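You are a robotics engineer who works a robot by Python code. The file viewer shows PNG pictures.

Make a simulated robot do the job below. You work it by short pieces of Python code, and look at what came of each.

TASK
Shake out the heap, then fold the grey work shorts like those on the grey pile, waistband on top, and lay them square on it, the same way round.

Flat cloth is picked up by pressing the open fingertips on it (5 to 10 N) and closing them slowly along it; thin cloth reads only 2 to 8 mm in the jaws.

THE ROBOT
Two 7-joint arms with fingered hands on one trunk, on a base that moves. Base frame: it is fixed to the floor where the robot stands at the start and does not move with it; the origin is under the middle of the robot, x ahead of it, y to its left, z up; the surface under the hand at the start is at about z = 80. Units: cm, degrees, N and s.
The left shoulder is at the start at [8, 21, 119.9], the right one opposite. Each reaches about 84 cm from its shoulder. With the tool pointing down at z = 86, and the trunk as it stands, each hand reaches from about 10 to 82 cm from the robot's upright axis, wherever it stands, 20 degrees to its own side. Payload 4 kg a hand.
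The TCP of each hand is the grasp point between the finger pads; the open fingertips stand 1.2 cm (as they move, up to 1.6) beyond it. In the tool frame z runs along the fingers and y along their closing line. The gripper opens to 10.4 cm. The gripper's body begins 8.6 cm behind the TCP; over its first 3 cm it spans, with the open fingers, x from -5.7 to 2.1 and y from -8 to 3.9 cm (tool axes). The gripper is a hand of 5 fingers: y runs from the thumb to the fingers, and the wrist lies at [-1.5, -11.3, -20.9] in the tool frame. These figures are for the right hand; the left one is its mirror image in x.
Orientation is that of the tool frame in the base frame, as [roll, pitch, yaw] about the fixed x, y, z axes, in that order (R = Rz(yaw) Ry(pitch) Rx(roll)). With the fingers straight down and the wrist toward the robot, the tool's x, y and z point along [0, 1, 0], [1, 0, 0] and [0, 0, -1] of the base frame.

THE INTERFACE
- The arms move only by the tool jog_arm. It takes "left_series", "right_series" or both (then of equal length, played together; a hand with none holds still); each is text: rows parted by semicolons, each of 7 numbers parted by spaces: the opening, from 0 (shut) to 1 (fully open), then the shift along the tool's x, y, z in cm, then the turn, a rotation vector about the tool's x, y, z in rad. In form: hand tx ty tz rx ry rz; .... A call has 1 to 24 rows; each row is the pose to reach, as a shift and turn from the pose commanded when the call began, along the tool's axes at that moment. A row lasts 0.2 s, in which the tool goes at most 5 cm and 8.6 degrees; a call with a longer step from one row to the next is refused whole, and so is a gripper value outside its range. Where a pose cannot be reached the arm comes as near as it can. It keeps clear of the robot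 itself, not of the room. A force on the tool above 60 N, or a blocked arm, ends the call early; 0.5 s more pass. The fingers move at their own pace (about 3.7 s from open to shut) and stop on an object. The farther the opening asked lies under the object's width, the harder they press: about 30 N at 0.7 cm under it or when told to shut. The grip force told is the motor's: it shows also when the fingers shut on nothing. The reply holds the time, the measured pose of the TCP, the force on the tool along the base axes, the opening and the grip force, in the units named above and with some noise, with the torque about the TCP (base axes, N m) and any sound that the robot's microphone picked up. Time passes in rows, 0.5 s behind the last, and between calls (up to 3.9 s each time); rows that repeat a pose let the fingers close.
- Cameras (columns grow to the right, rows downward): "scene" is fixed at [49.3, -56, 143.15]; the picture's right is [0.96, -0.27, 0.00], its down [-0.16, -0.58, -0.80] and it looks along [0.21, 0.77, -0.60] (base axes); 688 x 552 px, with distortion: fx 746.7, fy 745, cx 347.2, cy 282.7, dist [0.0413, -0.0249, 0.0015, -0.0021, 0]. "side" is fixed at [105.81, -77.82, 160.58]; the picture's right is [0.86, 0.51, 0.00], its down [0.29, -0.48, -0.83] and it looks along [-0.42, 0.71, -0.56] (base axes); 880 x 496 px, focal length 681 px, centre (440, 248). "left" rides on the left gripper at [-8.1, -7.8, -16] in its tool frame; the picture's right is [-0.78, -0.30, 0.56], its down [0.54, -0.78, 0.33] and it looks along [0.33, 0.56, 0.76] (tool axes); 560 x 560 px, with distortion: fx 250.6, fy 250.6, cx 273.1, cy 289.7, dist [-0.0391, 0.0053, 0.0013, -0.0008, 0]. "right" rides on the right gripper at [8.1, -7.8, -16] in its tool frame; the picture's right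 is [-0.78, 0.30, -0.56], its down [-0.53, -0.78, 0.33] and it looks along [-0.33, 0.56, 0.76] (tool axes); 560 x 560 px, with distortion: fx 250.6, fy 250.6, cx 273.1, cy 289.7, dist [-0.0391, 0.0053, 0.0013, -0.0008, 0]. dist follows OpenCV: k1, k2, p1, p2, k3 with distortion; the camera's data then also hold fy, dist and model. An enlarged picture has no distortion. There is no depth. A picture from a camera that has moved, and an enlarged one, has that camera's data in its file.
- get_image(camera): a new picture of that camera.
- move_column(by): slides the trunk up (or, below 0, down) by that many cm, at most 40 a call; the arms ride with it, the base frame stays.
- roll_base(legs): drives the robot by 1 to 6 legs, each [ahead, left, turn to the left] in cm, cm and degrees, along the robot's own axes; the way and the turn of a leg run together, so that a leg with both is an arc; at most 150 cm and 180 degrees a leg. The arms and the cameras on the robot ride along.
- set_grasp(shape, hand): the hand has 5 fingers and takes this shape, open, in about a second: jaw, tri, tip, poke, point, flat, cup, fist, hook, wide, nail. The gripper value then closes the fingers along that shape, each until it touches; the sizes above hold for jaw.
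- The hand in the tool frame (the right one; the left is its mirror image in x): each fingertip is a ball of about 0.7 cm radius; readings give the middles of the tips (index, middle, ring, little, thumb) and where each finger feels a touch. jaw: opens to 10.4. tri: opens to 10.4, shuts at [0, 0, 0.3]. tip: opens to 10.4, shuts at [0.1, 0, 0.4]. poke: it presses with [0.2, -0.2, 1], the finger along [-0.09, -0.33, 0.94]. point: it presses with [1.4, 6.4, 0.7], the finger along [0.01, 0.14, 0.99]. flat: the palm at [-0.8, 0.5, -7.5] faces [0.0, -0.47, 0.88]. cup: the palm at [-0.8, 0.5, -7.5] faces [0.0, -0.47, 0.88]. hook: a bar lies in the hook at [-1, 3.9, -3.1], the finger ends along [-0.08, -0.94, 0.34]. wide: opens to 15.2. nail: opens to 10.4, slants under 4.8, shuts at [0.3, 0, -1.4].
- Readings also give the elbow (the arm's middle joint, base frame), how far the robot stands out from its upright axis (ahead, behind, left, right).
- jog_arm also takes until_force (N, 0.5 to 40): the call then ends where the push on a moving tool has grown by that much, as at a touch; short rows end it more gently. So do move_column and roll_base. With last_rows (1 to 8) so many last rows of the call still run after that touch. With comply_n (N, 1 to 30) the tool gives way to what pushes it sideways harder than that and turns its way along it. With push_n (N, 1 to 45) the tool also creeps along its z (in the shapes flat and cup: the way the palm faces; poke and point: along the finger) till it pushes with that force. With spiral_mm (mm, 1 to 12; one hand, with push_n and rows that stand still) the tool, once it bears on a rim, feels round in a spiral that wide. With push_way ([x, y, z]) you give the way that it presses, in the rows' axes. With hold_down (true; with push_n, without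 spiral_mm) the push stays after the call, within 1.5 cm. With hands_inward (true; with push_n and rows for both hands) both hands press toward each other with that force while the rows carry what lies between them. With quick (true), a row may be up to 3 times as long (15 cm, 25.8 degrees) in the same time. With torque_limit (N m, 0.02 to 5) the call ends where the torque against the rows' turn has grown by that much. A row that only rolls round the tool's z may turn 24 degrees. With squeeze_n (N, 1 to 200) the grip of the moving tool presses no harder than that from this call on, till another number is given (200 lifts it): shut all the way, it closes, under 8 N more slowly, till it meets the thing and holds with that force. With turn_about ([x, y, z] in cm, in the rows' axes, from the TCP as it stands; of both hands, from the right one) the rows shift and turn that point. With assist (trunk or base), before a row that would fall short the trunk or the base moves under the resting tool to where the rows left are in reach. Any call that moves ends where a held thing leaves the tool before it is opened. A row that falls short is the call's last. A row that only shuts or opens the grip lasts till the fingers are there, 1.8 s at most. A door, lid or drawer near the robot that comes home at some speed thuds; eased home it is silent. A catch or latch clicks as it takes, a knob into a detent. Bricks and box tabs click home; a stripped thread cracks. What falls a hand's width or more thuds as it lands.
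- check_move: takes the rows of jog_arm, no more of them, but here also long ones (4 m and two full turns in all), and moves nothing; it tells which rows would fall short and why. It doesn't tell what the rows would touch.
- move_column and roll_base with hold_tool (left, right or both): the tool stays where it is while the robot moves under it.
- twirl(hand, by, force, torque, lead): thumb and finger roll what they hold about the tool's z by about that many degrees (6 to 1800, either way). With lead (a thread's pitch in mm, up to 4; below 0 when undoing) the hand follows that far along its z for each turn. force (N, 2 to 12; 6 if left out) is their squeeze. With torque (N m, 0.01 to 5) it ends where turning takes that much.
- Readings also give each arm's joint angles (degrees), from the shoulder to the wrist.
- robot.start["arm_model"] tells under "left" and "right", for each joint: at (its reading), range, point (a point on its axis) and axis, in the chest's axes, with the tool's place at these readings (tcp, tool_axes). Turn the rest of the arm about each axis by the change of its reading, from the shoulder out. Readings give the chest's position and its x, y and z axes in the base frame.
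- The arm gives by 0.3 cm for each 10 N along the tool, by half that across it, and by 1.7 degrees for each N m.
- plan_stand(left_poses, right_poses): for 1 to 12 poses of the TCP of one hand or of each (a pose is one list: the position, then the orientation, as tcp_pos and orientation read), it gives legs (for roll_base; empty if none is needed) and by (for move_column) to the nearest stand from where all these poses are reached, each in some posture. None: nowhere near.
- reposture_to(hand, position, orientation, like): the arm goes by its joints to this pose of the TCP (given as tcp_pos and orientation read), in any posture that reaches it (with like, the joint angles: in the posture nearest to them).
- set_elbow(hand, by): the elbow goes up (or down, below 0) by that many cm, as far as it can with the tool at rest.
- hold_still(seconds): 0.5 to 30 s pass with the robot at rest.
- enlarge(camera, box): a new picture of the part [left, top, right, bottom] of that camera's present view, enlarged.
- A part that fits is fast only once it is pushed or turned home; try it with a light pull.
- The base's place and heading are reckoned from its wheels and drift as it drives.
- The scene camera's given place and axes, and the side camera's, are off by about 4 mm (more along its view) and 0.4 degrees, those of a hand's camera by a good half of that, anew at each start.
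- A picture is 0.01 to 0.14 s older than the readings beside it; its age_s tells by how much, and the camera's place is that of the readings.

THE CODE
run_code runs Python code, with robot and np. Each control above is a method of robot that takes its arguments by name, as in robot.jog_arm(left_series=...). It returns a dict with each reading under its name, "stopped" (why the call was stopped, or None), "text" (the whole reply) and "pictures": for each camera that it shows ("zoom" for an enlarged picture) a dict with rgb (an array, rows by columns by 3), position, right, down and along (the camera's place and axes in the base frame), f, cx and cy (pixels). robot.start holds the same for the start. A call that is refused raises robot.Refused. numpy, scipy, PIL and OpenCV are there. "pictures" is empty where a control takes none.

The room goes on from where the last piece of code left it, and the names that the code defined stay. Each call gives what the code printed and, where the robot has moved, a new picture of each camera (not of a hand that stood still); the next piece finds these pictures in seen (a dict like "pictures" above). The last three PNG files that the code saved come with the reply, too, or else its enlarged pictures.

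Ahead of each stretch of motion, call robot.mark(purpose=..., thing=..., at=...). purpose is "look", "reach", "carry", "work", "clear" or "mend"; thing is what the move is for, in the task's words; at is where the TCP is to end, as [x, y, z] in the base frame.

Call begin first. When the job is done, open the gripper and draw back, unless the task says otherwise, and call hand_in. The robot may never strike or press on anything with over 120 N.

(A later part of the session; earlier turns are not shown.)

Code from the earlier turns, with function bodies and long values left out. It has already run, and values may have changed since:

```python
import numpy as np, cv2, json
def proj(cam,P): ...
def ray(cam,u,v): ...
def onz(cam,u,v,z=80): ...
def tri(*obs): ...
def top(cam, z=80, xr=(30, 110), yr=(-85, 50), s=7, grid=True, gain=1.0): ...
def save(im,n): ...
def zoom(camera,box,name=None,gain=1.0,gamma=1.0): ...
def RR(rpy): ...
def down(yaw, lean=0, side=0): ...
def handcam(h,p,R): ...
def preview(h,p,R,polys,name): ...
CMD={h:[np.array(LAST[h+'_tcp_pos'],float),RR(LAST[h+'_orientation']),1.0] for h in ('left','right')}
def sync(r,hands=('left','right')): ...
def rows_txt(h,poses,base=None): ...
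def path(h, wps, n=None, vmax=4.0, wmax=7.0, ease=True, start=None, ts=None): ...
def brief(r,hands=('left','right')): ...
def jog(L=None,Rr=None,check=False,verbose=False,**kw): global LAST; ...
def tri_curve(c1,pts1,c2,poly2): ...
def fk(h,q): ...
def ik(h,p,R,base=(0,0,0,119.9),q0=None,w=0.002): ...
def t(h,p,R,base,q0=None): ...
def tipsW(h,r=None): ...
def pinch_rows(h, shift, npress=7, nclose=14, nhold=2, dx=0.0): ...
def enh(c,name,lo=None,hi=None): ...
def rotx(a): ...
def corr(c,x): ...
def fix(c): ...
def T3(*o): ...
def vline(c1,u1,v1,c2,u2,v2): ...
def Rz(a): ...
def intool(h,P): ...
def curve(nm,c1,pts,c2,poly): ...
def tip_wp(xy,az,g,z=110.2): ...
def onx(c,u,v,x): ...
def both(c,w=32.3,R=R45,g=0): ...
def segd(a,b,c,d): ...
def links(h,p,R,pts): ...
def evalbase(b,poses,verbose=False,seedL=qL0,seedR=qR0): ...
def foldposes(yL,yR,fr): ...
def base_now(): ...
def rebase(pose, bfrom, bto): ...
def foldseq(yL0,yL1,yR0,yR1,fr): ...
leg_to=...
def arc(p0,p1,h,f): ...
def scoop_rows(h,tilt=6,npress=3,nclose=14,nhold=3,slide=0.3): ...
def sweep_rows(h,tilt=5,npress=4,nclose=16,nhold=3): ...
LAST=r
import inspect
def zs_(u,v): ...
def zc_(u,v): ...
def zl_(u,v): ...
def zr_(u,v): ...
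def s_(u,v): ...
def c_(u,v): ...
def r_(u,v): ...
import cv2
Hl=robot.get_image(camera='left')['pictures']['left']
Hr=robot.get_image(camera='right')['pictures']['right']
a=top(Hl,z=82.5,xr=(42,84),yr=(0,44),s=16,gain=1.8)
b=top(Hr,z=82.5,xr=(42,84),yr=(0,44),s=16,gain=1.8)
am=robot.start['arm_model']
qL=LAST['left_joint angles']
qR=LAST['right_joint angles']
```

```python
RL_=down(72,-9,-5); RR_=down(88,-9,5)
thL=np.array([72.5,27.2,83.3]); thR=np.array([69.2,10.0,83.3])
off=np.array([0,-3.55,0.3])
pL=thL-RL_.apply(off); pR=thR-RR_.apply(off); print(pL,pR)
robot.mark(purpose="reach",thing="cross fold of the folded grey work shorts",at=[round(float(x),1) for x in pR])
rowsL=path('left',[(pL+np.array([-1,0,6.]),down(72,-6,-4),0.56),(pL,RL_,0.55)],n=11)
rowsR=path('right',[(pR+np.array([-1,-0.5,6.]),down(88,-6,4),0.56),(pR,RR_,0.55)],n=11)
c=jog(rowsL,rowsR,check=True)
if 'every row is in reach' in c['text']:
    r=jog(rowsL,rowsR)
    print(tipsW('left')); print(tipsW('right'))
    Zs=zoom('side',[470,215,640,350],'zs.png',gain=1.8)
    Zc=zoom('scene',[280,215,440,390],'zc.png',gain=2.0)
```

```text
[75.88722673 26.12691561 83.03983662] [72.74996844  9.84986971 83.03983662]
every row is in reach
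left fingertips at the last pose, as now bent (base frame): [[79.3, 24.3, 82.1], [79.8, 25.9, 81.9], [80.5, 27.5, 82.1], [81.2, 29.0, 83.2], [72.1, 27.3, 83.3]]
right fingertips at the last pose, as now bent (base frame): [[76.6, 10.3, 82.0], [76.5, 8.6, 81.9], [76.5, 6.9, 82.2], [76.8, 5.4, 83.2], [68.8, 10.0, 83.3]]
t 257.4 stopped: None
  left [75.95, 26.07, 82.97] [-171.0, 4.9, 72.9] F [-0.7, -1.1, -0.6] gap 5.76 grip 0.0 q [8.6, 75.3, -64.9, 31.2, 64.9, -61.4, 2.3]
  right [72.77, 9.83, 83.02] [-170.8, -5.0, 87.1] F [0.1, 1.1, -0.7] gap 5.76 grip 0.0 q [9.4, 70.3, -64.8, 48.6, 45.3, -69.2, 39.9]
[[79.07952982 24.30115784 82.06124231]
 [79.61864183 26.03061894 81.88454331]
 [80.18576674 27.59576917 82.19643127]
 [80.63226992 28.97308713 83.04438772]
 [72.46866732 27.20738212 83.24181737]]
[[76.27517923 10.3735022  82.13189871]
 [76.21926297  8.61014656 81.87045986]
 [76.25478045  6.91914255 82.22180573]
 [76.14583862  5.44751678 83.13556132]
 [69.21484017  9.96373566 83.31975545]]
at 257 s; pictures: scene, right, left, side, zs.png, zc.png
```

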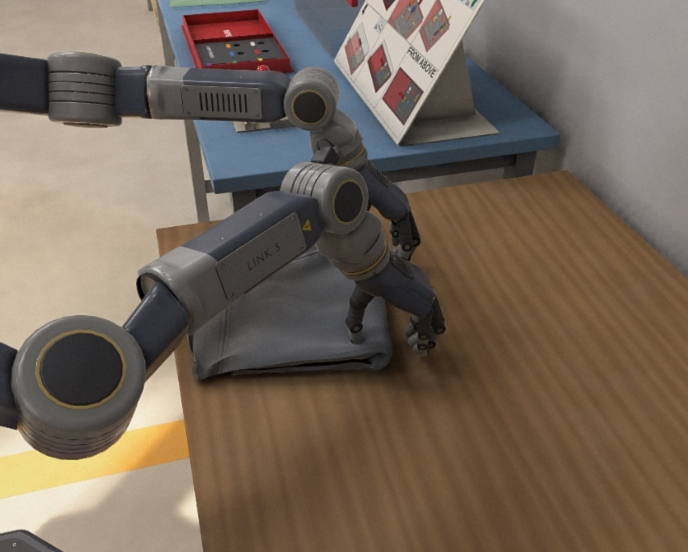

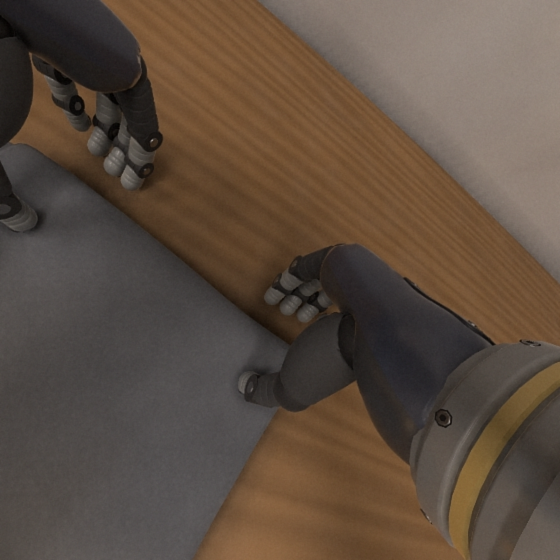

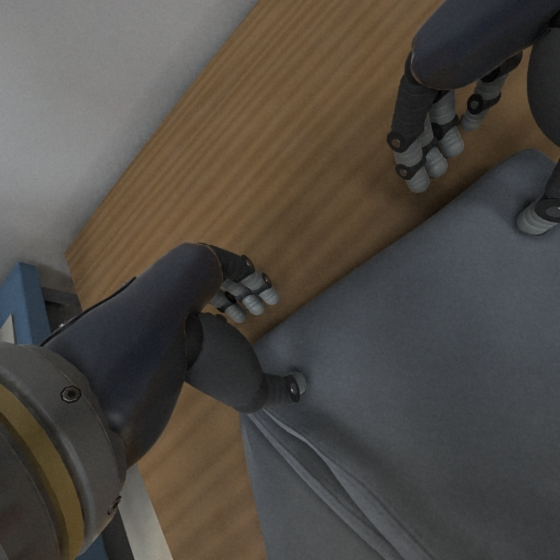

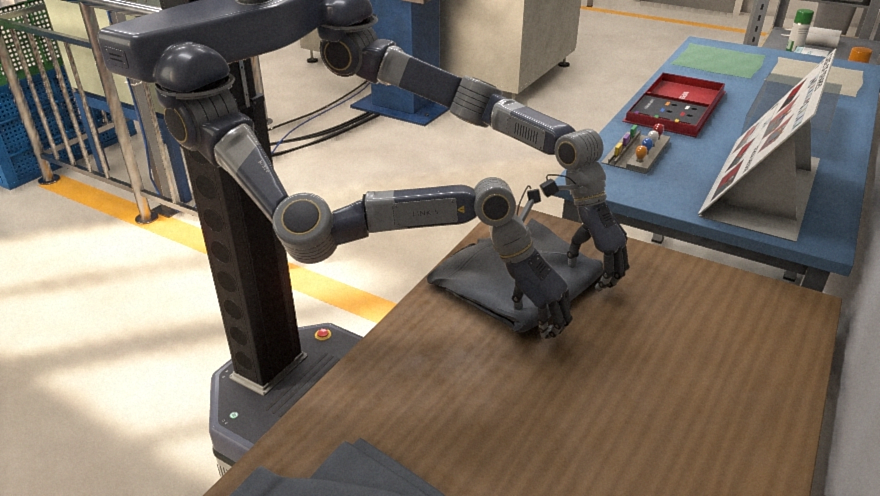

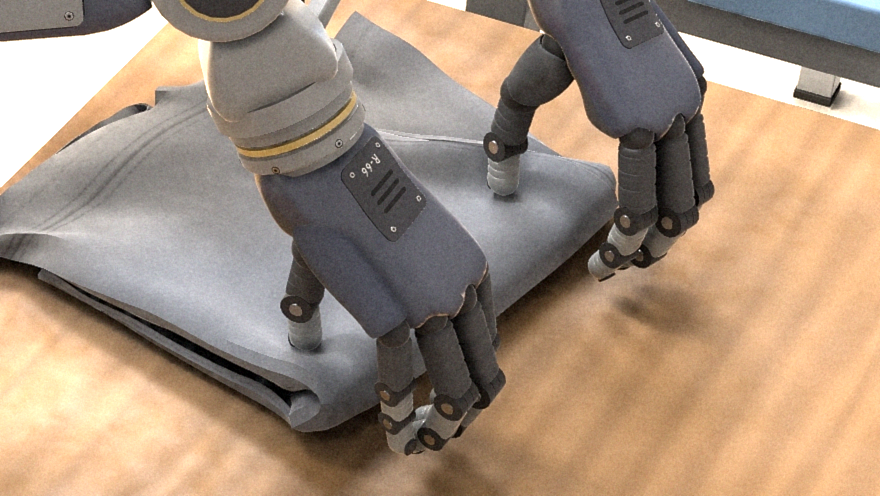

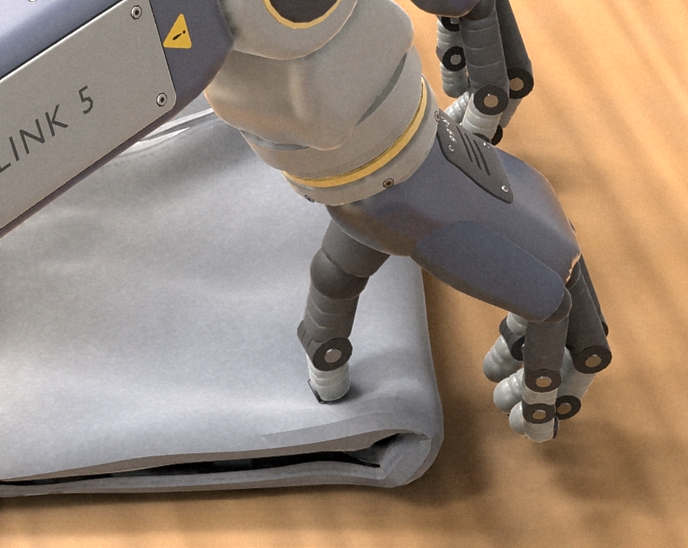

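```python
F0={h:(np.array(LAST[h+'_ft_force']),np.array(LAST[h+'_ft_torque'])) for h in ('left','right')}
rowsL=[(CMD['left'][0]+np.array([0,0,-z]),CMD['left'][1],0.55) for z in (0.35,0.6,0.6,0.6,0.6,0.6)]
rowsR=[(CMD['right'][0]+np.array([0,0,-z]),CMD['right'][1],0.55) for z in (0.35,0.6,0.6,0.6,0.6,0.6)]
r=jog(rowsL,rowsR,push_n=5)
print(r['text'][:300])
for h in ('left','right'):
    print(h,np.round(tipsW(h),2), np.array(r[h+'_ft_force'])-F0[h][0], np.array(r[h+'_ft_torque'])-F0[h][1],[ (k,v) for k,v in r.items() if 'touch' in k and k.startswith(h)], CMD[h][0])
Zc=zoom('scene',[320,300,450,390],'zc.png',gain=2.0)
```

```text
t 259.2 stopped: None
  left [75.9, 26.02, 81.72] [-171.6, 4.7, 72.9] F [-0.3, 0.2, 4.6] gap 5.73 grip 0.1 q [8.4, 73.9, -64.9, 30.9, 64.2, -59.5, 2.1]
  right [72.71, 9.98, 81.69] [-171.3, -5.0, 87.1] F [-0.5, 0.2, 5.8] gap 5.76 grip 0.1 q [9.1, 68.9, -65.1, 48.0, 44.0, -67.4, 40.2]
time_s: 259.2
left_tcp_pos: [75.9, 26.02, 81.72]
left_orientation: [-171.6, 4.7, 72.9]
left_ft_force: [-0.3, 0.2, 4.6]
left_mean force: [-0.65, 0.08, 3.16]
left_ft_torque: [0.14, -0.48, 0.17]
left_finger_gap: 5.73
left_grasp_force: 0.1
left_shape: jaw
left_fingertips: [[-0.69, 3.62, 0.41], [1.06, 3.
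left [[79.04 24.25 80.85]
 [79.45 25.96 80.81]
 [80.14 27.55 80.99]
 [80.58 28.93 81.85]
 [72.41 27.15 81.95]] [0.4 1.3 5.2] [-0.03 -0.3   0.03] [('left_touch', [None, [1.5, 3.44, 1.06], None, None, None])] [75.9  26.02 81.72]
right [[76.22 10.52 80.83]
 [75.98  8.74 80.72]
 [76.2   7.07 80.92]
 [76.08  5.6  81.84]
 [68.97 10.17 82.03]] [-0.6 -0.9  6.5] [-0.17 -0.33 -0.04] [('right_touch', [None, [-1.59, 3.41, 0.99], None, None, None])] [72.71  9.98 81.69]
at 259 s; pictures: scene, right, left, side, zc.png
```

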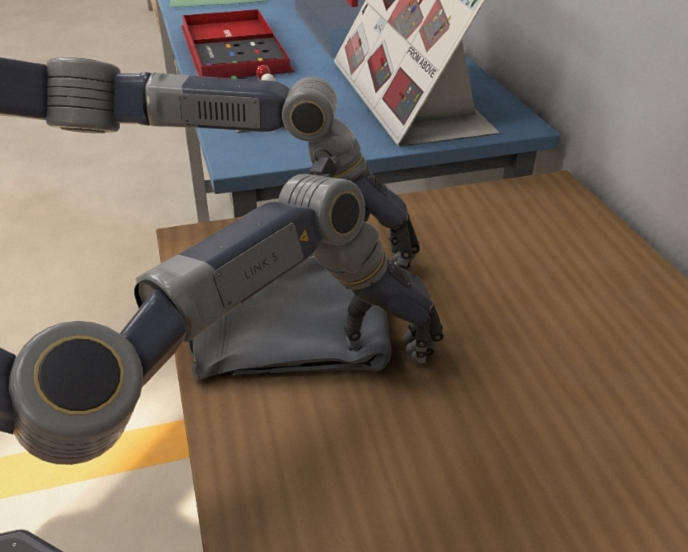

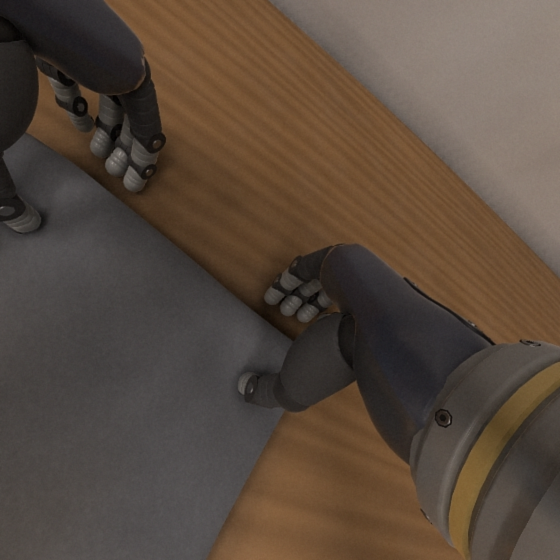

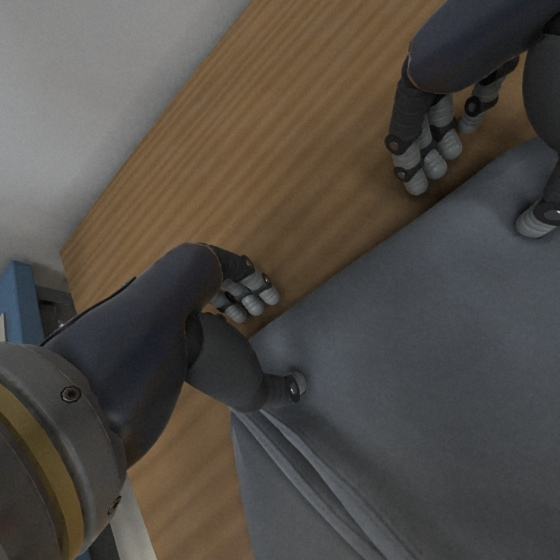

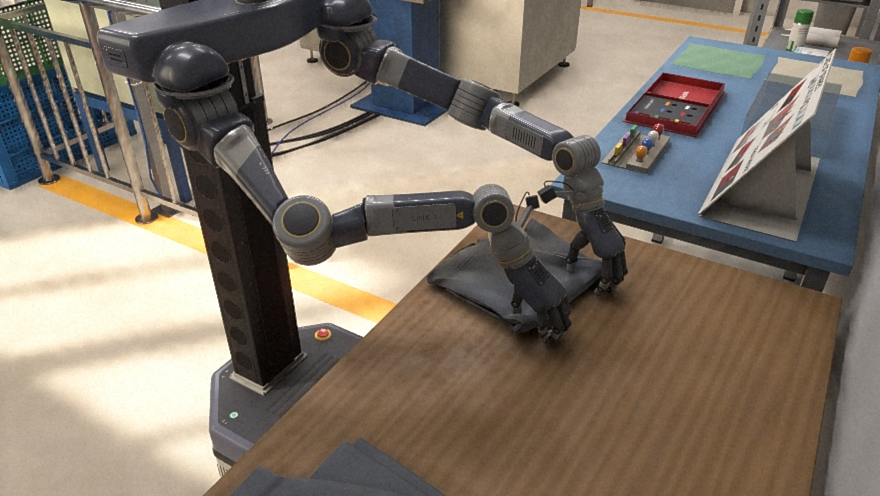

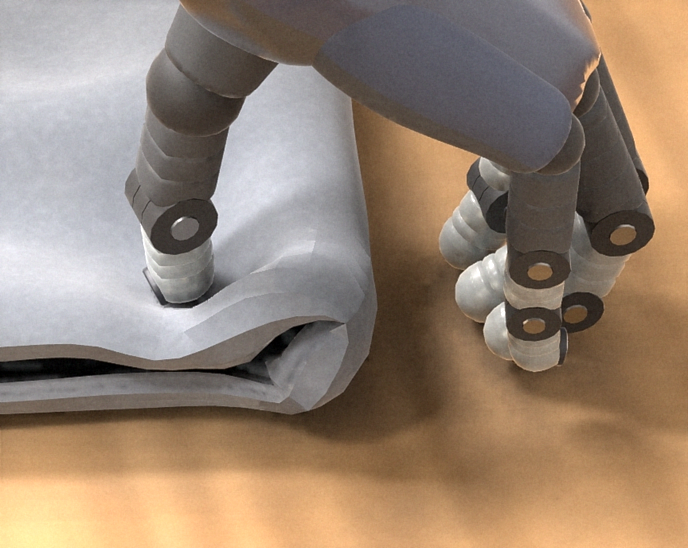

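```python
def rollpinch(h,yaw,side,N=14):
    p0,R0,g0=CMD[h]
    th=p0+R0.apply([0,-3.55,0.3])
    rows=[]
    for i in range(1,N+1):
        f=i/N; g=g0*(1-f)
        half=max(0.7+g*5.18,1.2)
        d=2*half
        lean=-8.5-5.5*max(0,(4.6-d)/2.2)
        R=down(yaw,lean,side)
        zt=max(th[2]-(7.1-d)*np.sin(np.radians(8.5)),th[2]-0.5)
        p=np.array([th[0],th[1],zt])-R.apply([0,-half,0.3])
        rows.append((p,R,g))
    return rows+[rows[-1]]*3
rowsL=rollpinch('left',72,-5); rowsR=rollpinch('right',88,5)
for a,b in zip(rowsL,rowsR): print(np.round(a[0],2),np.round(b[0],2),round(a[2],2))
c=jog(rowsL,rowsR,check=True)
if 'every row is in reach' in c['text']:
    r=jog(rowsL,rowsR,push_n=5,squeeze_n=15)
    for h in ('left','right'): print(h,np.round(tipsW(h),2),r.get(h+'_touch'))
    Zc=zoom('scene',[320,280,450,390],'zc.png',gain=2.0)
    Zs=zoom('side',[470,215,640,350],'zs.png',gain=1.8)
```

```text
[75.7  26.07 81.68] [72.51 10.   81.67] 0.51
[75.51 26.13 81.65] [72.31 10.   81.64] 0.47
[75.32 26.2  81.62] [72.11 10.01 81.61] 0.43
[75.13 26.26 81.59] [71.91 10.02 81.58] 0.39
[74.94 26.32 81.56] [71.7  10.02 81.55] 0.35
[74.75 26.38 81.53] [71.5  10.03 81.52] 0.31
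[74.55 26.44 81.47] [71.3  10.04 81.46] 0.28
[74.36 26.51 81.41] [71.1  10.04 81.4 ] 0.24
[74.17 26.57 81.39] [70.9  10.05 81.38] 0.2
[73.98 26.63 81.41] [70.7  10.06 81.4 ] 0.16
[73.79 26.69 81.43] [70.5  10.07 81.42] 0.12
[73.69 26.73 81.44] [70.39 10.07 81.43] 0.08
[73.69 26.73 81.44] [70.39 10.07 81.43] 0.04
[73.69 26.73 81.44] [70.39 10.07 81.43] 0.0
[73.69 26.73 81.44] [70.39 10.07 81.43] 0.0
[73.69 26.73 81.44] [70.39 10.07 81.43] 0.0
[73.69 26.73 81.44] [70.39 10.07 81.43] 0.0
every row is in reach
left fingertips at the last pose, as now bent (base frame): [[76.5, 25.1, 79.9], [77.0, 26.7, 79.8], [77.6, 28.3, 80.0], [78.2, 29.7, 80.8], [70.1, 27.8, 81.7]]
right fingertips at the last pose, as now bent (base frame): [[73.7, 10.5, 79.8], [73.5, 8.8, 79.7], [73.6, 7.1, 79.9], [73.7, 5.6, 80.8], [66.6, 10.2, 81.7]]
t 263.2 stopped: None
  left [73.61, 26.63, 81.49] [-165.5, 5.4, 73.0] F [1.7, -3.8, 4.3] gap 1.53 grip 14.7 q [8.6, 74.3, -64.6, 31.1, 64.9, -66.1, 2.0]
  right [70.46, 10.12, 81.47] [-165.9, -4.8, 86.8] F [2.0, 3.7, 5.4] gap 1.53 grip 15.6 q [9.1, 68.7, -64.0, 49.0, 46.6, -72.7, 39.3]
left [[74.72 25.54 80.75]
 [75.26 27.27 80.68]
 [75.59 28.94 80.83]
 [76.35 30.4  81.85]
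 [73.   26.38 81.67]] [[-0.22, 1.55, 1.17], None, None, None, None]
right [[71.88 10.67 80.82]
 [71.71  9.01 80.75]
 [71.54  7.42 80.84]
 [71.76  5.8  81.95]
 [69.85 10.53 81.54]] None
at 263 s; pictures: scene, right, left, side, zc.png, zs.png
```

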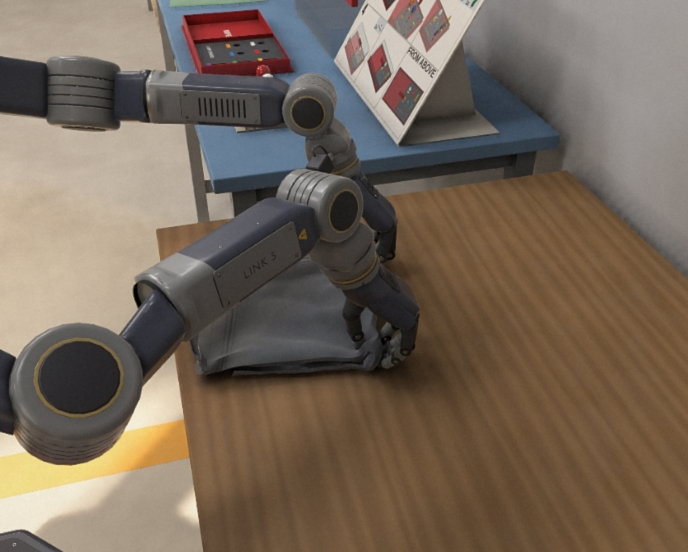

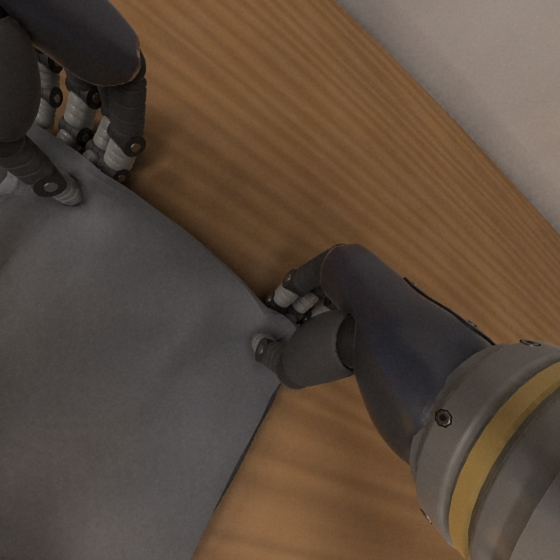

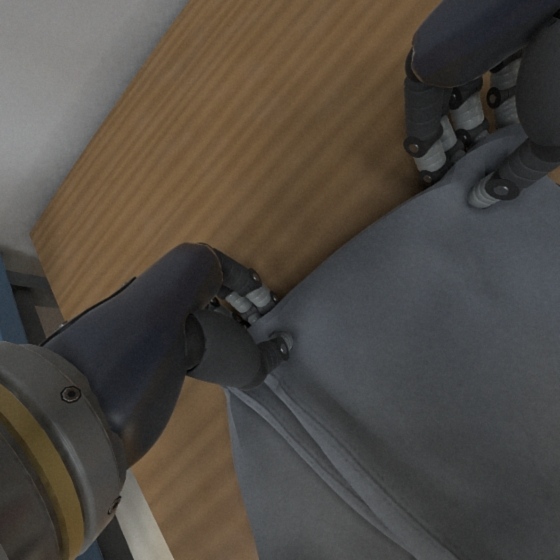

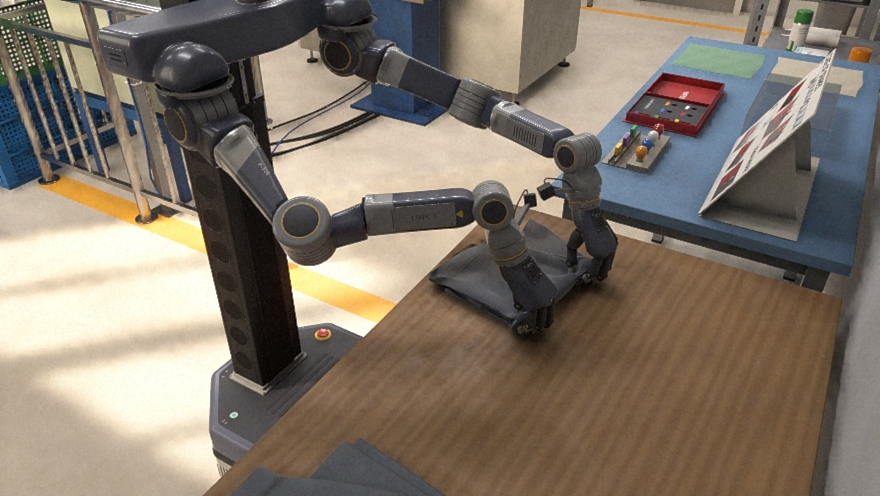

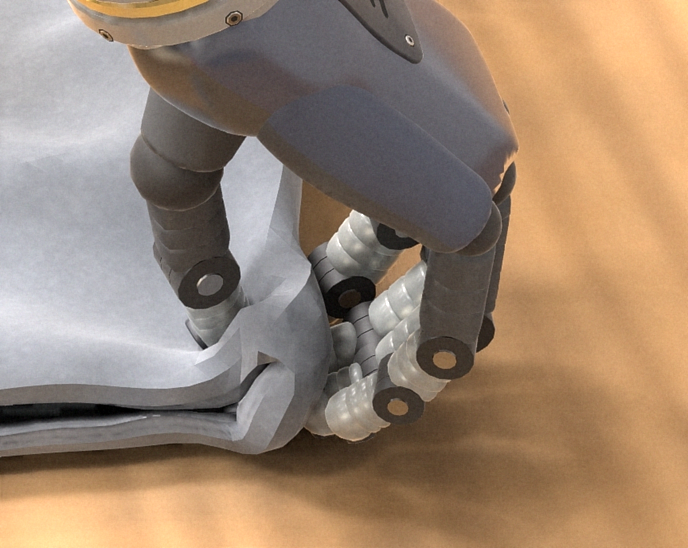

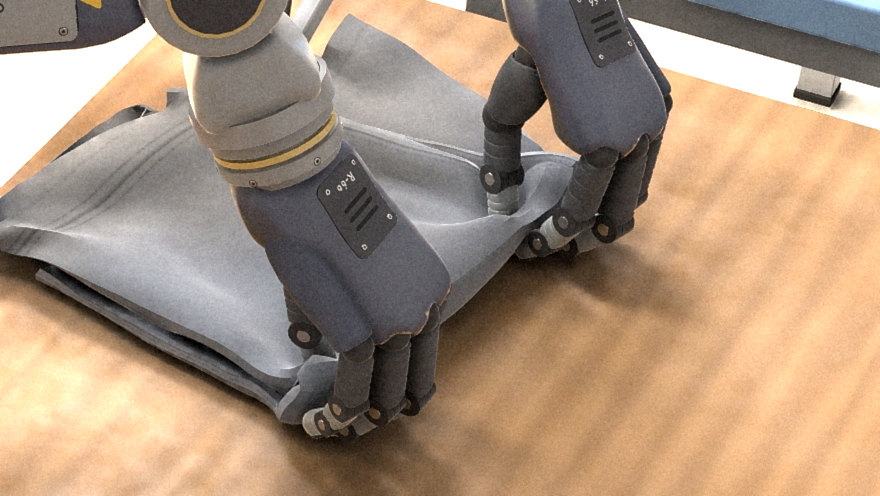

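```python
W=16.8
def pair(c,yaw,lean,g=0,w=None):
    w=W if w is None else w
    v=np.array([-np.sin(np.radians(yaw)),np.cos(np.radians(yaw)),0]); c=np.array(c,float)
    return (c+v*w/2,down(90+yaw-7.2,lean,-5),g),(c-v*w/2,down(90+yaw+8.8,lean,5),g)
print(pair((72.03,18.38,81.5),-10.8,-14)[0][0],pair((72.03,18.38,81.5),-10.8,-14)[1][0],CMD['left'][0],CMD['right'][0])
qL=LAST['left_joint angles']; qR=LAST['right_joint angles']
for base in [(8,-45.5,0,126),(11,-45.5,0,126),(11,-45.5,0,130)]:
    print('base',base)
    for X,z,lean in ((51,109,0),(59,101.5,-5),(73.5,86.5,-20),(77,87,-15)):
        a,b=pair((X,-45.5,z),-2.5,lean)
        t('left',a[0],a[1],base,[45,70,-70,100,50,-80,30]); t('right',b[0],b[1],base,[45,70,-70,100,50,-80,30])
```

```text
[73.60400304 26.63121291 81.5       ] [70.45599696 10.12878709 81.5       ] [73.61 26.63 81.49] [70.46 10.12 81.47]
base (8, -45.5, 0, 126)
left [ 51.36640285 -37.10799494 109.        ] (8, -45.5, 0, 126) err 0.00 [ 37.  70. -68. 120.  50. -97.  58.] elbow [ 37.  -6. 115.]
right [ 50.63359715 -53.89200506 109.        ] (8, -45.5, 0, 126) err 0.00 [  36.   69.  -68.  122.   48. -100.   63.] elbow [ 37. -84. 115.]
left [ 59.36640285 -37.10799494 101.5       ] (8, -45.5, 0, 126) err 0.00 [ 34.  64. -73.  99.  46. -84.  47.] elbow [ 37.  -8. 113.]
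right [ 58.63359715 -53.89200506 101.5       ] (8, -45.5, 0, 126) err 0.00 [ 34.  64. -73. 101.  44. -86.  51.] elbow [ 37. -83. 112.]
left [ 73.86640285 -37.10799494  86.5       ] (8, -45.5, 0, 126) err 0.01 [  1.  69. -64.  21.  60. -62.  11.] elbow [ 43. -22. 114.]
right [ 73.13359715 -53.89200506  86.5       ] (8, -45.5, 0, 126) err 0.00 [  4.  67. -66.  27.  58. -63.  18.] elbow [ 43. -70. 114.]
left [ 77.36640285 -37.10799494  87.        ] (8, -45.5, 0, 126) err 0.01 [ -5.  72. -60.   8.  62. -54.   3.] elbow [ 44. -25. 116.]
right [ 76.63359715 -53.89200506  87.        ] (8, -45.5, 0, 126) err 0.01 [ -1.  70. -63.  18.  59. -56.  13.] elbow [ 44. -68. 115.]
base (11, -45.5, 0, 126)
left [ 51.36640285 -37.10799494 109.        ] (11, -45.5, 0, 126) err 0.00 [  38.   69.  -68.  126.   50. -101.   62.] elbow [ 39.  -6. 115.]
right [ 50.63359715 -53.89200506 109.        ] (11, -45.5, 0, 126) err 0.00 [  36.   69.  -68.  128.   49. -104.   67.] elbow [ 40. -84. 115.]
left [ 59.36640285 -37.10799494 101.5       ] (11, -45.5, 0, 126) err 0.00 [ 37.  62. -75. 106.  44. -86.  50.] elbow [ 39.  -7. 112.]
right [ 58.63359715 -53.89200506 101.5       ] (11, -45.5, 0, 126) err 0.00 [ 37.  62. -75. 108.  42. -89.  54.] elbow [ 39. -84. 111.]
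left [ 73.86640285 -37.10799494  86.5       ] (11, -45.5, 0, 126) err 0.00 [  9.  65. -68.  38.  57. -65.  19.] elbow [ 45. -18. 113.]
right [ 73.13359715 -53.89200506  86.5       ] (11, -45.5, 0, 126) err 0.00 [ 11.  64. -70.  42.  55. -66.  25.] elbow [ 44. -73. 112.]
left [ 77.36640285 -37.10799494  87.        ] (11, -45.5, 0, 126) err 0.00 [  6.  67. -67.  31.  57. -59.  16.] elbow [ 46. -20. 113.]
right [ 76.63359715 -53.89200506  87.        ] (11, -45.5, 0, 126) err 0.00 [  8.  65. -68.  36.  55. -60.  22.] elbow [ 45. -72. 113.]
base (11, -45.5, 0, 130)
left [ 51.36640285 -37.10799494 109.        ] (11, -45.5, 0, 130) err 0.00 [ 41.  61. -75. 127.  41. -97.  60.] elbow [ 37.  -6. 115.]
right [ 50.63359715 -53.89200506 109.        ] (11, -45.5, 0, 130) err 0.00 [  40.   61.  -75.  128.   39. -100.   64.] elbow [ 37. -85. 115.]
left [ 59.36640285 -37.10799494 101.5       ] (11, -45.5, 0, 130) err 0.00 [ 39.  57. -79. 105.  39. -82.  48.] elbow [ 37.  -7. 113.]
right [ 58.63359715 -53.89200506 101.5       ] (11, -45.5, 0, 130) err 0.00 [ 39.  56. -80. 106.  36. -84.  53.] elbow [ 37. -83. 113.]
left [ 73.86640285 -37.10799494  86.5       ] (11, -45.5, 0, 130) err 0.00 [  6.  62. -68.  31.  57. -60.  16.] elbow [ 45. -20. 115.]
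right [ 73.13359715 -53.89200506  86.5       ] (11, -45.5, 0, 130) err 0.00 [  8.  61. -69.  36.  55. -61.  23.] elbow [ 44. -72. 115.]
left [ 77.36640285 -37.10799494  87.        ] (11, -45.5, 0, 130) err 0.00 [  2.  64. -65.  23.  58. -53.  12.] elbow [ 45. -22. 116.]
right [ 76.63359715 -53.89200506  87.        ] (11, -45.5, 0, 130) err 0.00 [  5.  63. -68.  29.  56. -54.  19.] elbow [ 45. -71. 116.]
at 263 s; pictures: none, as the robot has not moved
```

```python
robot.mark(purpose="carry",thing="folded grey work shorts",at=[50.0,9.0,108.5])
r=robot.move_column(by=11); LAST=r; sync(r); brief(r)
print(r['chest position'])
Zc=zoom('scene',[175,170,450,390],'zc.png',gain=2.0)
Zs=zoom('side',[420,170,640,345],'zs.png',gain=1.8)
```

```text
t 265.2 stopped: None
  left [73.58, 26.69, 92.01] [-165.1, 5.4, 73.1] F [0.3, -2.4, -0.5] gap 1.5 grip 14.5 q [8.8, 74.1, -65.1, 31.3, 65.2, -66.1, 2.3]
  right [70.38, 10.1, 91.91] [-165.7, -4.7, 86.6] F [-0.4, 4.1, -1.8] gap 1.35 grip 15.0 q [9.3, 68.5, -64.5, 49.2, 46.7, -72.8, 39.7]
[5.61, 16.0, 123.87]
at 265 s; pictures: scene, right, left, side, zc.png, zs.png
```

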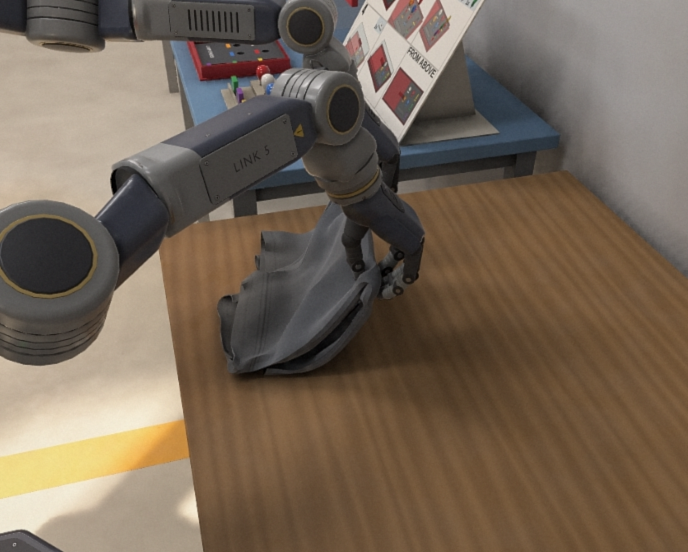

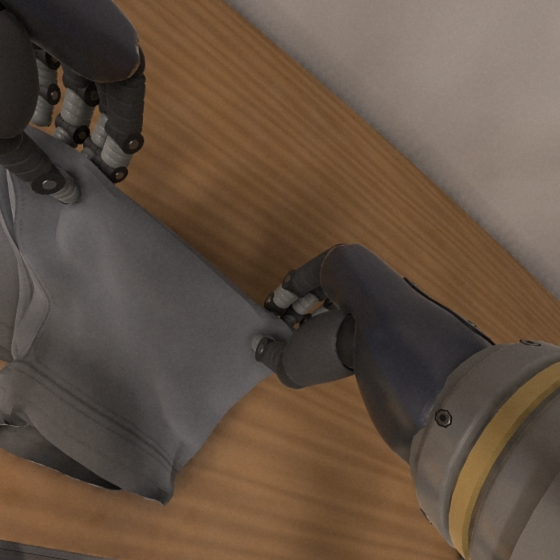

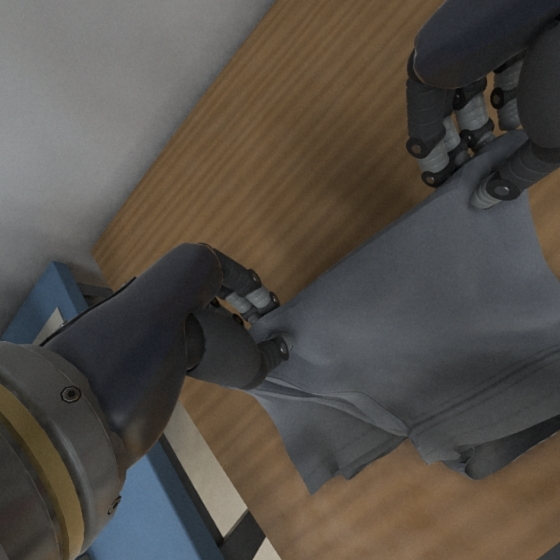

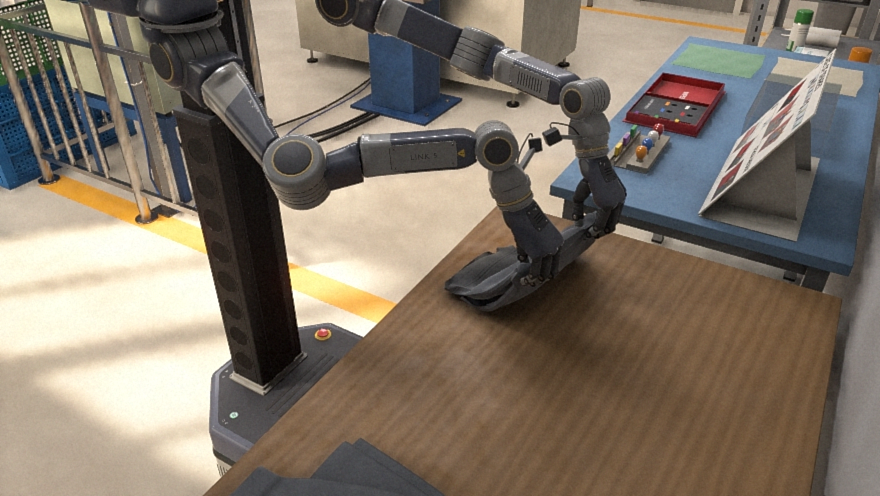

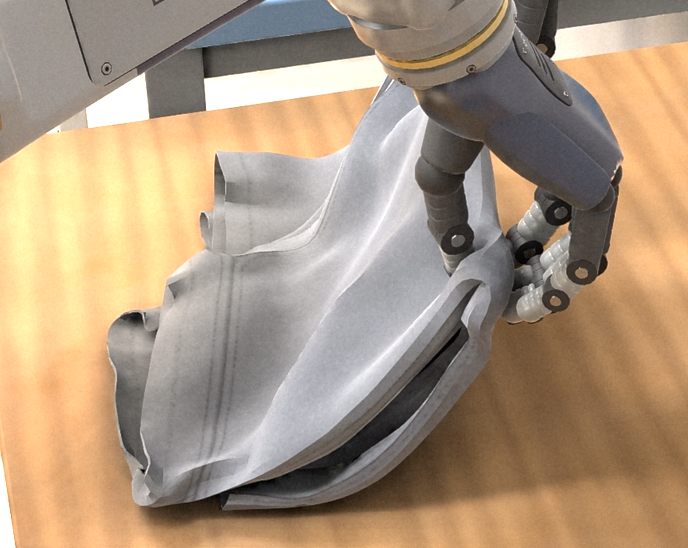

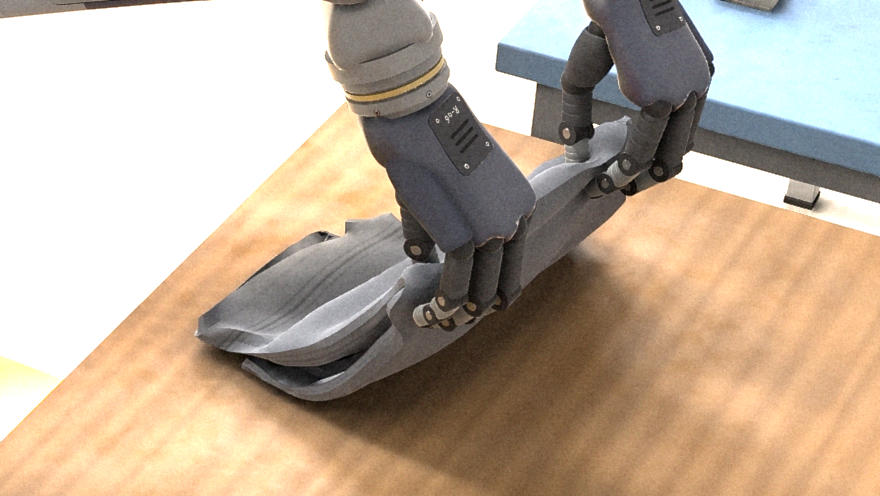

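```python
W=16.6
def pairpath(wps,n):
    L=[pair(*w)[0] for w in wps]; R_=[pair(*w)[1] for w in wps]
    # common timing for both hands
    c0=(CMD['left'][0]+CMD['right'][0])/2
    cs=[c0]+[np.array(w[0],float) for w in wps]
    d=np.cumsum([0]+[np.linalg.norm(cs[i+1]-cs[i]) for i in range(len(wps))])
    return L,R_,d/d[-1]
from scipy.interpolate import PchipInterpolator, CubicSpline
def pairrows(start,wps,n,ease=(True,True)):
    # start, wps: (x,y,z,yaw,lean)
    A=np.array([start]+wps,float)
    d=np.cumsum([0]+list(np.linalg.norm(np.diff(A[:,:3],axis=0),axis=1))); d/=d[-1]
    f=PchipInterpolator(d,A,axis=0)
    u=np.arange(1,n+1)/n
    # trapezoid speed
    tt=np.linspace(0,1,401); v=np.minimum(1,np.minimum(tt/0.2 if ease[0] else 1,(1-tt)/0.25 if ease[1] else 1))+0*tt
    s=np.cumsum(v); s=(s-s[0])/(s[-1]-s[0])
    out=[f(np.interp(x,tt,s)) for x in u]
    P_=[pair(o[:3],o[3],o[4]) for o in out]
    return [p[0] for p in P_],[p[1] for p in P_],out
c0=(CMD['left'][0]+CMD['right'][0])/2; print(c0)
rowsL,rowsR,out=pairrows((*c0,-10.8,-14.5),[(67.5,18,100,-8,-10),(59.5,17.3,106.3,-5,-5),(51,16.5,108.5,-2.5,0)],16)
c=jog(rowsL,rowsR,check=True)
if 'every row is in reach' in c['text']:
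    r=jog(rowsL,rowsR)
    Zc=zoom('scene',[60,40,360,340],'zc.png',gain=2.0)
    Zs=zoom('side',[380,80,560,300],'zs.png',gain=1.8)
```

```text
[71.98  18.395 91.96 ]
every row is in reach
left fingertips at the last pose, as now bent (base frame): [[52.5, 23.9, 108.2], [52.8, 25.6, 108.1], [52.8, 27.3, 108.2], [53.2, 28.9, 109.4], [50.6, 24.6, 108.5]]
right fingertips at the last pose, as now bent (base frame): [[51.8, 8.8, 108.3], [52.0, 7.1, 108.3], [52.0, 5.4, 108.3], [52.3, 3.8, 109.4], [49.9, 8.2, 108.5]]
t 269.1 stopped: None
  left [51.2, 24.79, 108.45] [180.0, 4.9, 80.5] F [0.8, -1.0, -1.5] gap 1.5 grip 14.8 q [36.5, 73.2, -65.2, 115.6, 53.1, -96.0, 56.0]
  right [50.62, 8.02, 108.61] [-180.0, -4.9, 96.5] F [-0.4, 2.1, -3.4] gap 1.38 grip 15.0 q [31.9, 69.0, -61.2, 116.8, 47.6, -103.2, 57.9]
at 270 s; pictures: scene, right, left, side, zc.png, zs.png
```

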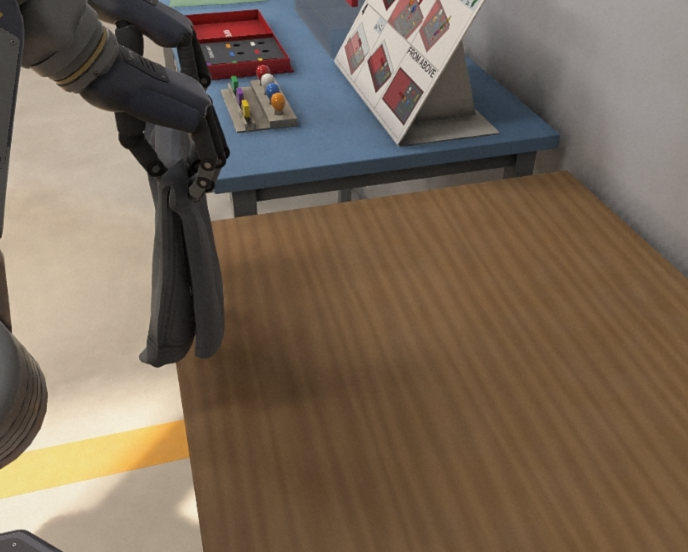

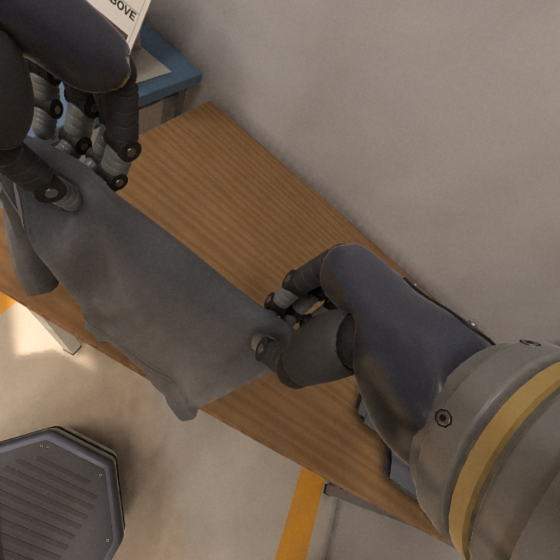

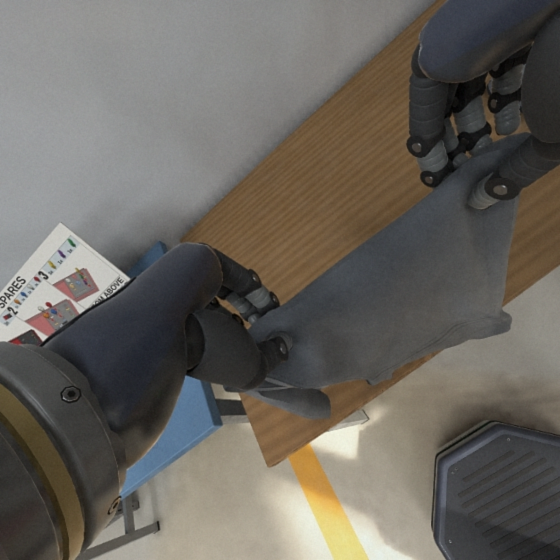

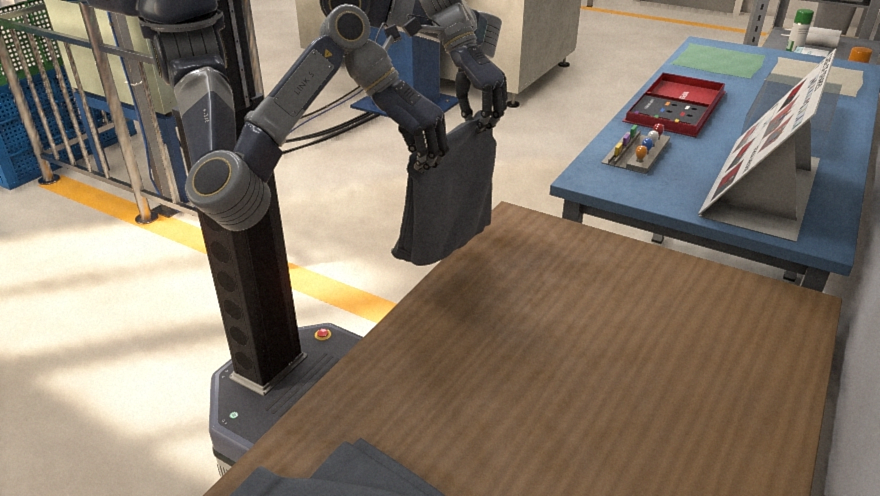

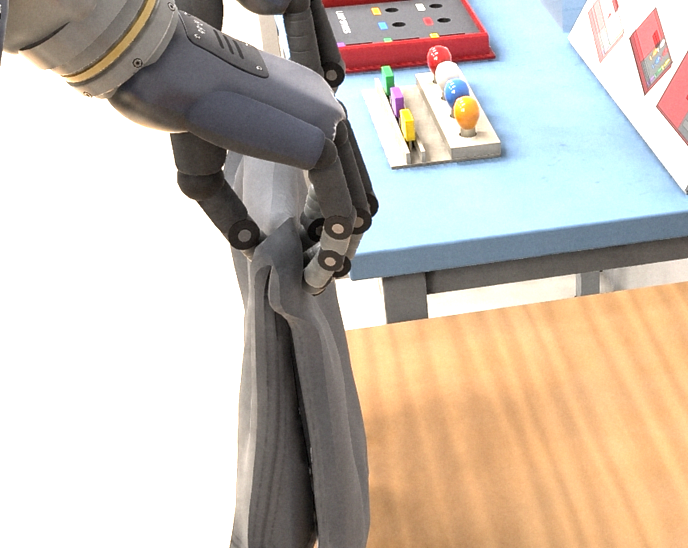

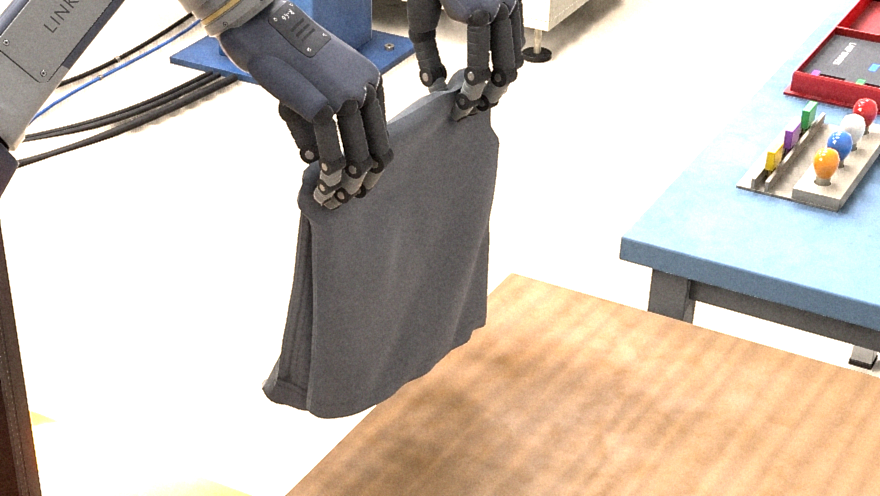

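```python
Zc=zoom('scene',[115,280,255,390],'zc.png',gain=2.2)
Zs=zoom('side',[380,190,510,275],'zs.png',gain=2.0)
Zl=zoom('left',[250,220,530,440],'zl.png',gain=1.8)
```

```text
at 270 s; pictures: zc.png, zs.png, zl.png
```

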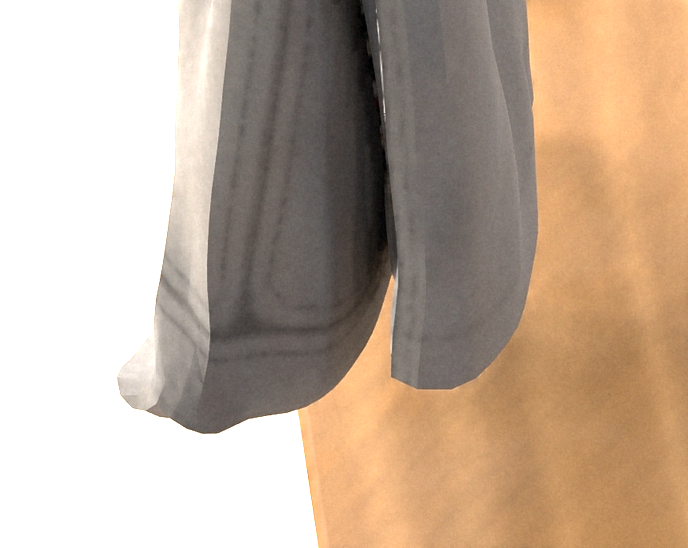

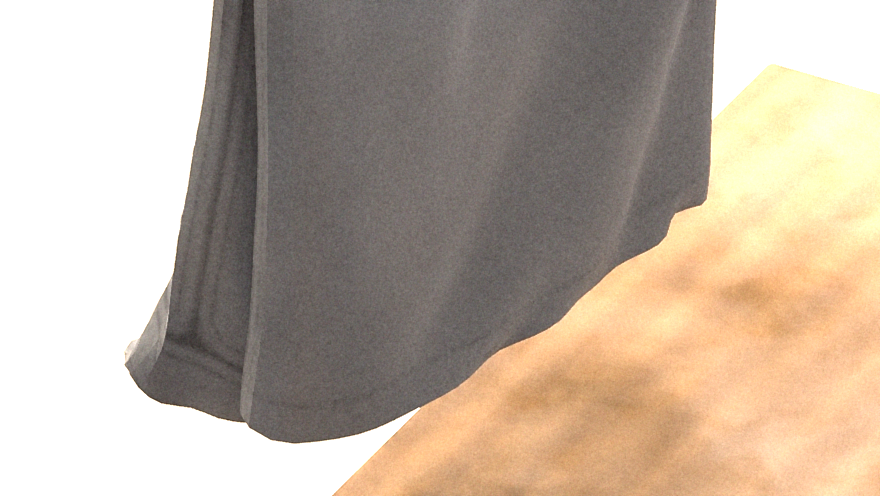

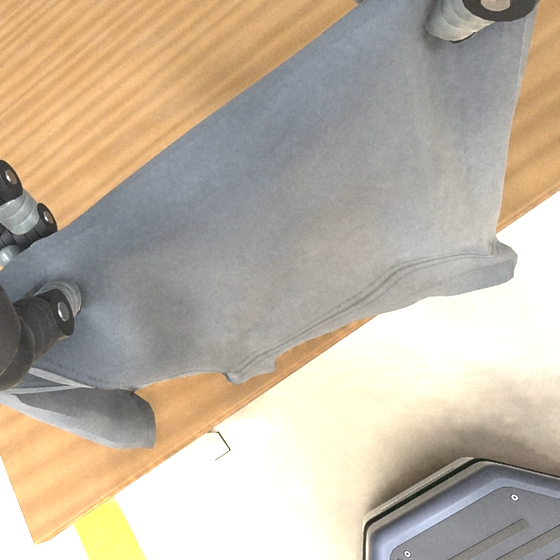

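```python
pts={'waist R low':[(Zc,210,433),(Zs,163,403)],'waist R tip':[(Zc,120,385),(Zs,125,355)],'waist R low2':[(Zc,210,433),(Zl,515,262)],
'hem R corner':[(Zc,392,378),(Zs,243,418)],'hem R low':[(Zc,452,388),(Zs,295,443)]}
for k,o in pts.items(): print(k,T3(*o))
Hr=robot.get_image(camera='right')['pictures']['right']; Hl=robot.get_image(camera='left')['pictures']['left']
print('waist L',T3((Hl,369,383),(Hr,87,327)))
print('waist R',T3((Hl,511,323),(Hr,188,420)))
print('hem L',T3((Hl,327,417),(Hr,28,294)))
print('hem L side', [np.round(onz(fix(Zs),703,205,z),1) for z in (89,90,91,92)])
print(leg_to((8.5,-46.3,0)), LAST['robot x, y, heading'])
```

```text
waist R low (array([45.45,  6.53, 87.63]), [0.11, 0.11])
waist R tip (array([43.76,  7.07, 88.76]), [0.06, 0.06])
waist R low2 (array([45.09,  5.7 , 88.17]), [0.41, 0.41])
hem R corner (array([49.49,  5.1 , 89.42]), [0.05, 0.05])
hem R low (array([50.73,  5.98, 88.22]), [0.18, 0.18])
waist L (array([48.17, 23.48, 85.76]), [0.18, 0.18])
waist R (array([44.51,  5.8 , 88.13]), [0.05, 0.05])
hem L (array([47.58, 31.15, 86.43]), [0.09, 0.09])
hem L side [array([55.7, 23.9, 89. ]), array([56.4, 22.4, 90. ]), array([57.1, 21. , 91. ]), array([57.8, 19.6, 92. ])]
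[3.4, -62.0, 0.1] [5.2, 15.75, -0.1]
at 270 s; pictures: none, as the robot has not moved
```

```python
S=robot.get_image(camera='side')['pictures']['side']
def onx(cam,u,v,x):
    a=onz(cam,u,v,80); b=onz(cam,u,v,100); return a+(b-a)*(x-a[0])/(b[0]-a[0])
for uv in [(295,443),(400,415),(460,385),(550,325),(620,265),(665,238),(703,205)]:
    print(uv,[np.round(onx(fix(Zs),*uv,x),1) for x in (51,52.5)])
ims=[]
for cam in (fix(S),Hl,Hr):
    ims.append(top(cam,z=0,xr=(-50,60),yr=(-110,50),s=3,grid=False))
o=np.hstack(ims).copy()
for k in range(3):
    for (x,y) in ((5.2,15.75),(9,-46.5)):
        cv2.circle(o,(int((50-y)*3)+k*480,int((60-x)*3)),int(29*3),(255,0,0),1)
save(o,'t.png')
```

```text
(295, 443) [array([51. ,  5.7, 88.7]), array([52.5,  3.4, 90.7])]
(400, 415) [array([51., 12., 86.]), array([52.5,  9.5, 88. ])]
(460, 385) [array([51. , 15.8, 84.8]), array([52.5, 13.2, 86.9])]
(550, 325) [array([51. , 22. , 83.7]), array([52.5, 19.2, 85.8])]
(620, 265) [array([51. , 27.1, 83.3]), array([52.5, 24.2, 85.4])]
(665, 238) [array([51. , 30.5, 82.5]), array([52.5, 27.5, 84.6])]
(703, 205) [array([51. , 33.5, 82.3]), array([52.5, 30.5, 84.4])]
at 270 s; pictures: t.png
```

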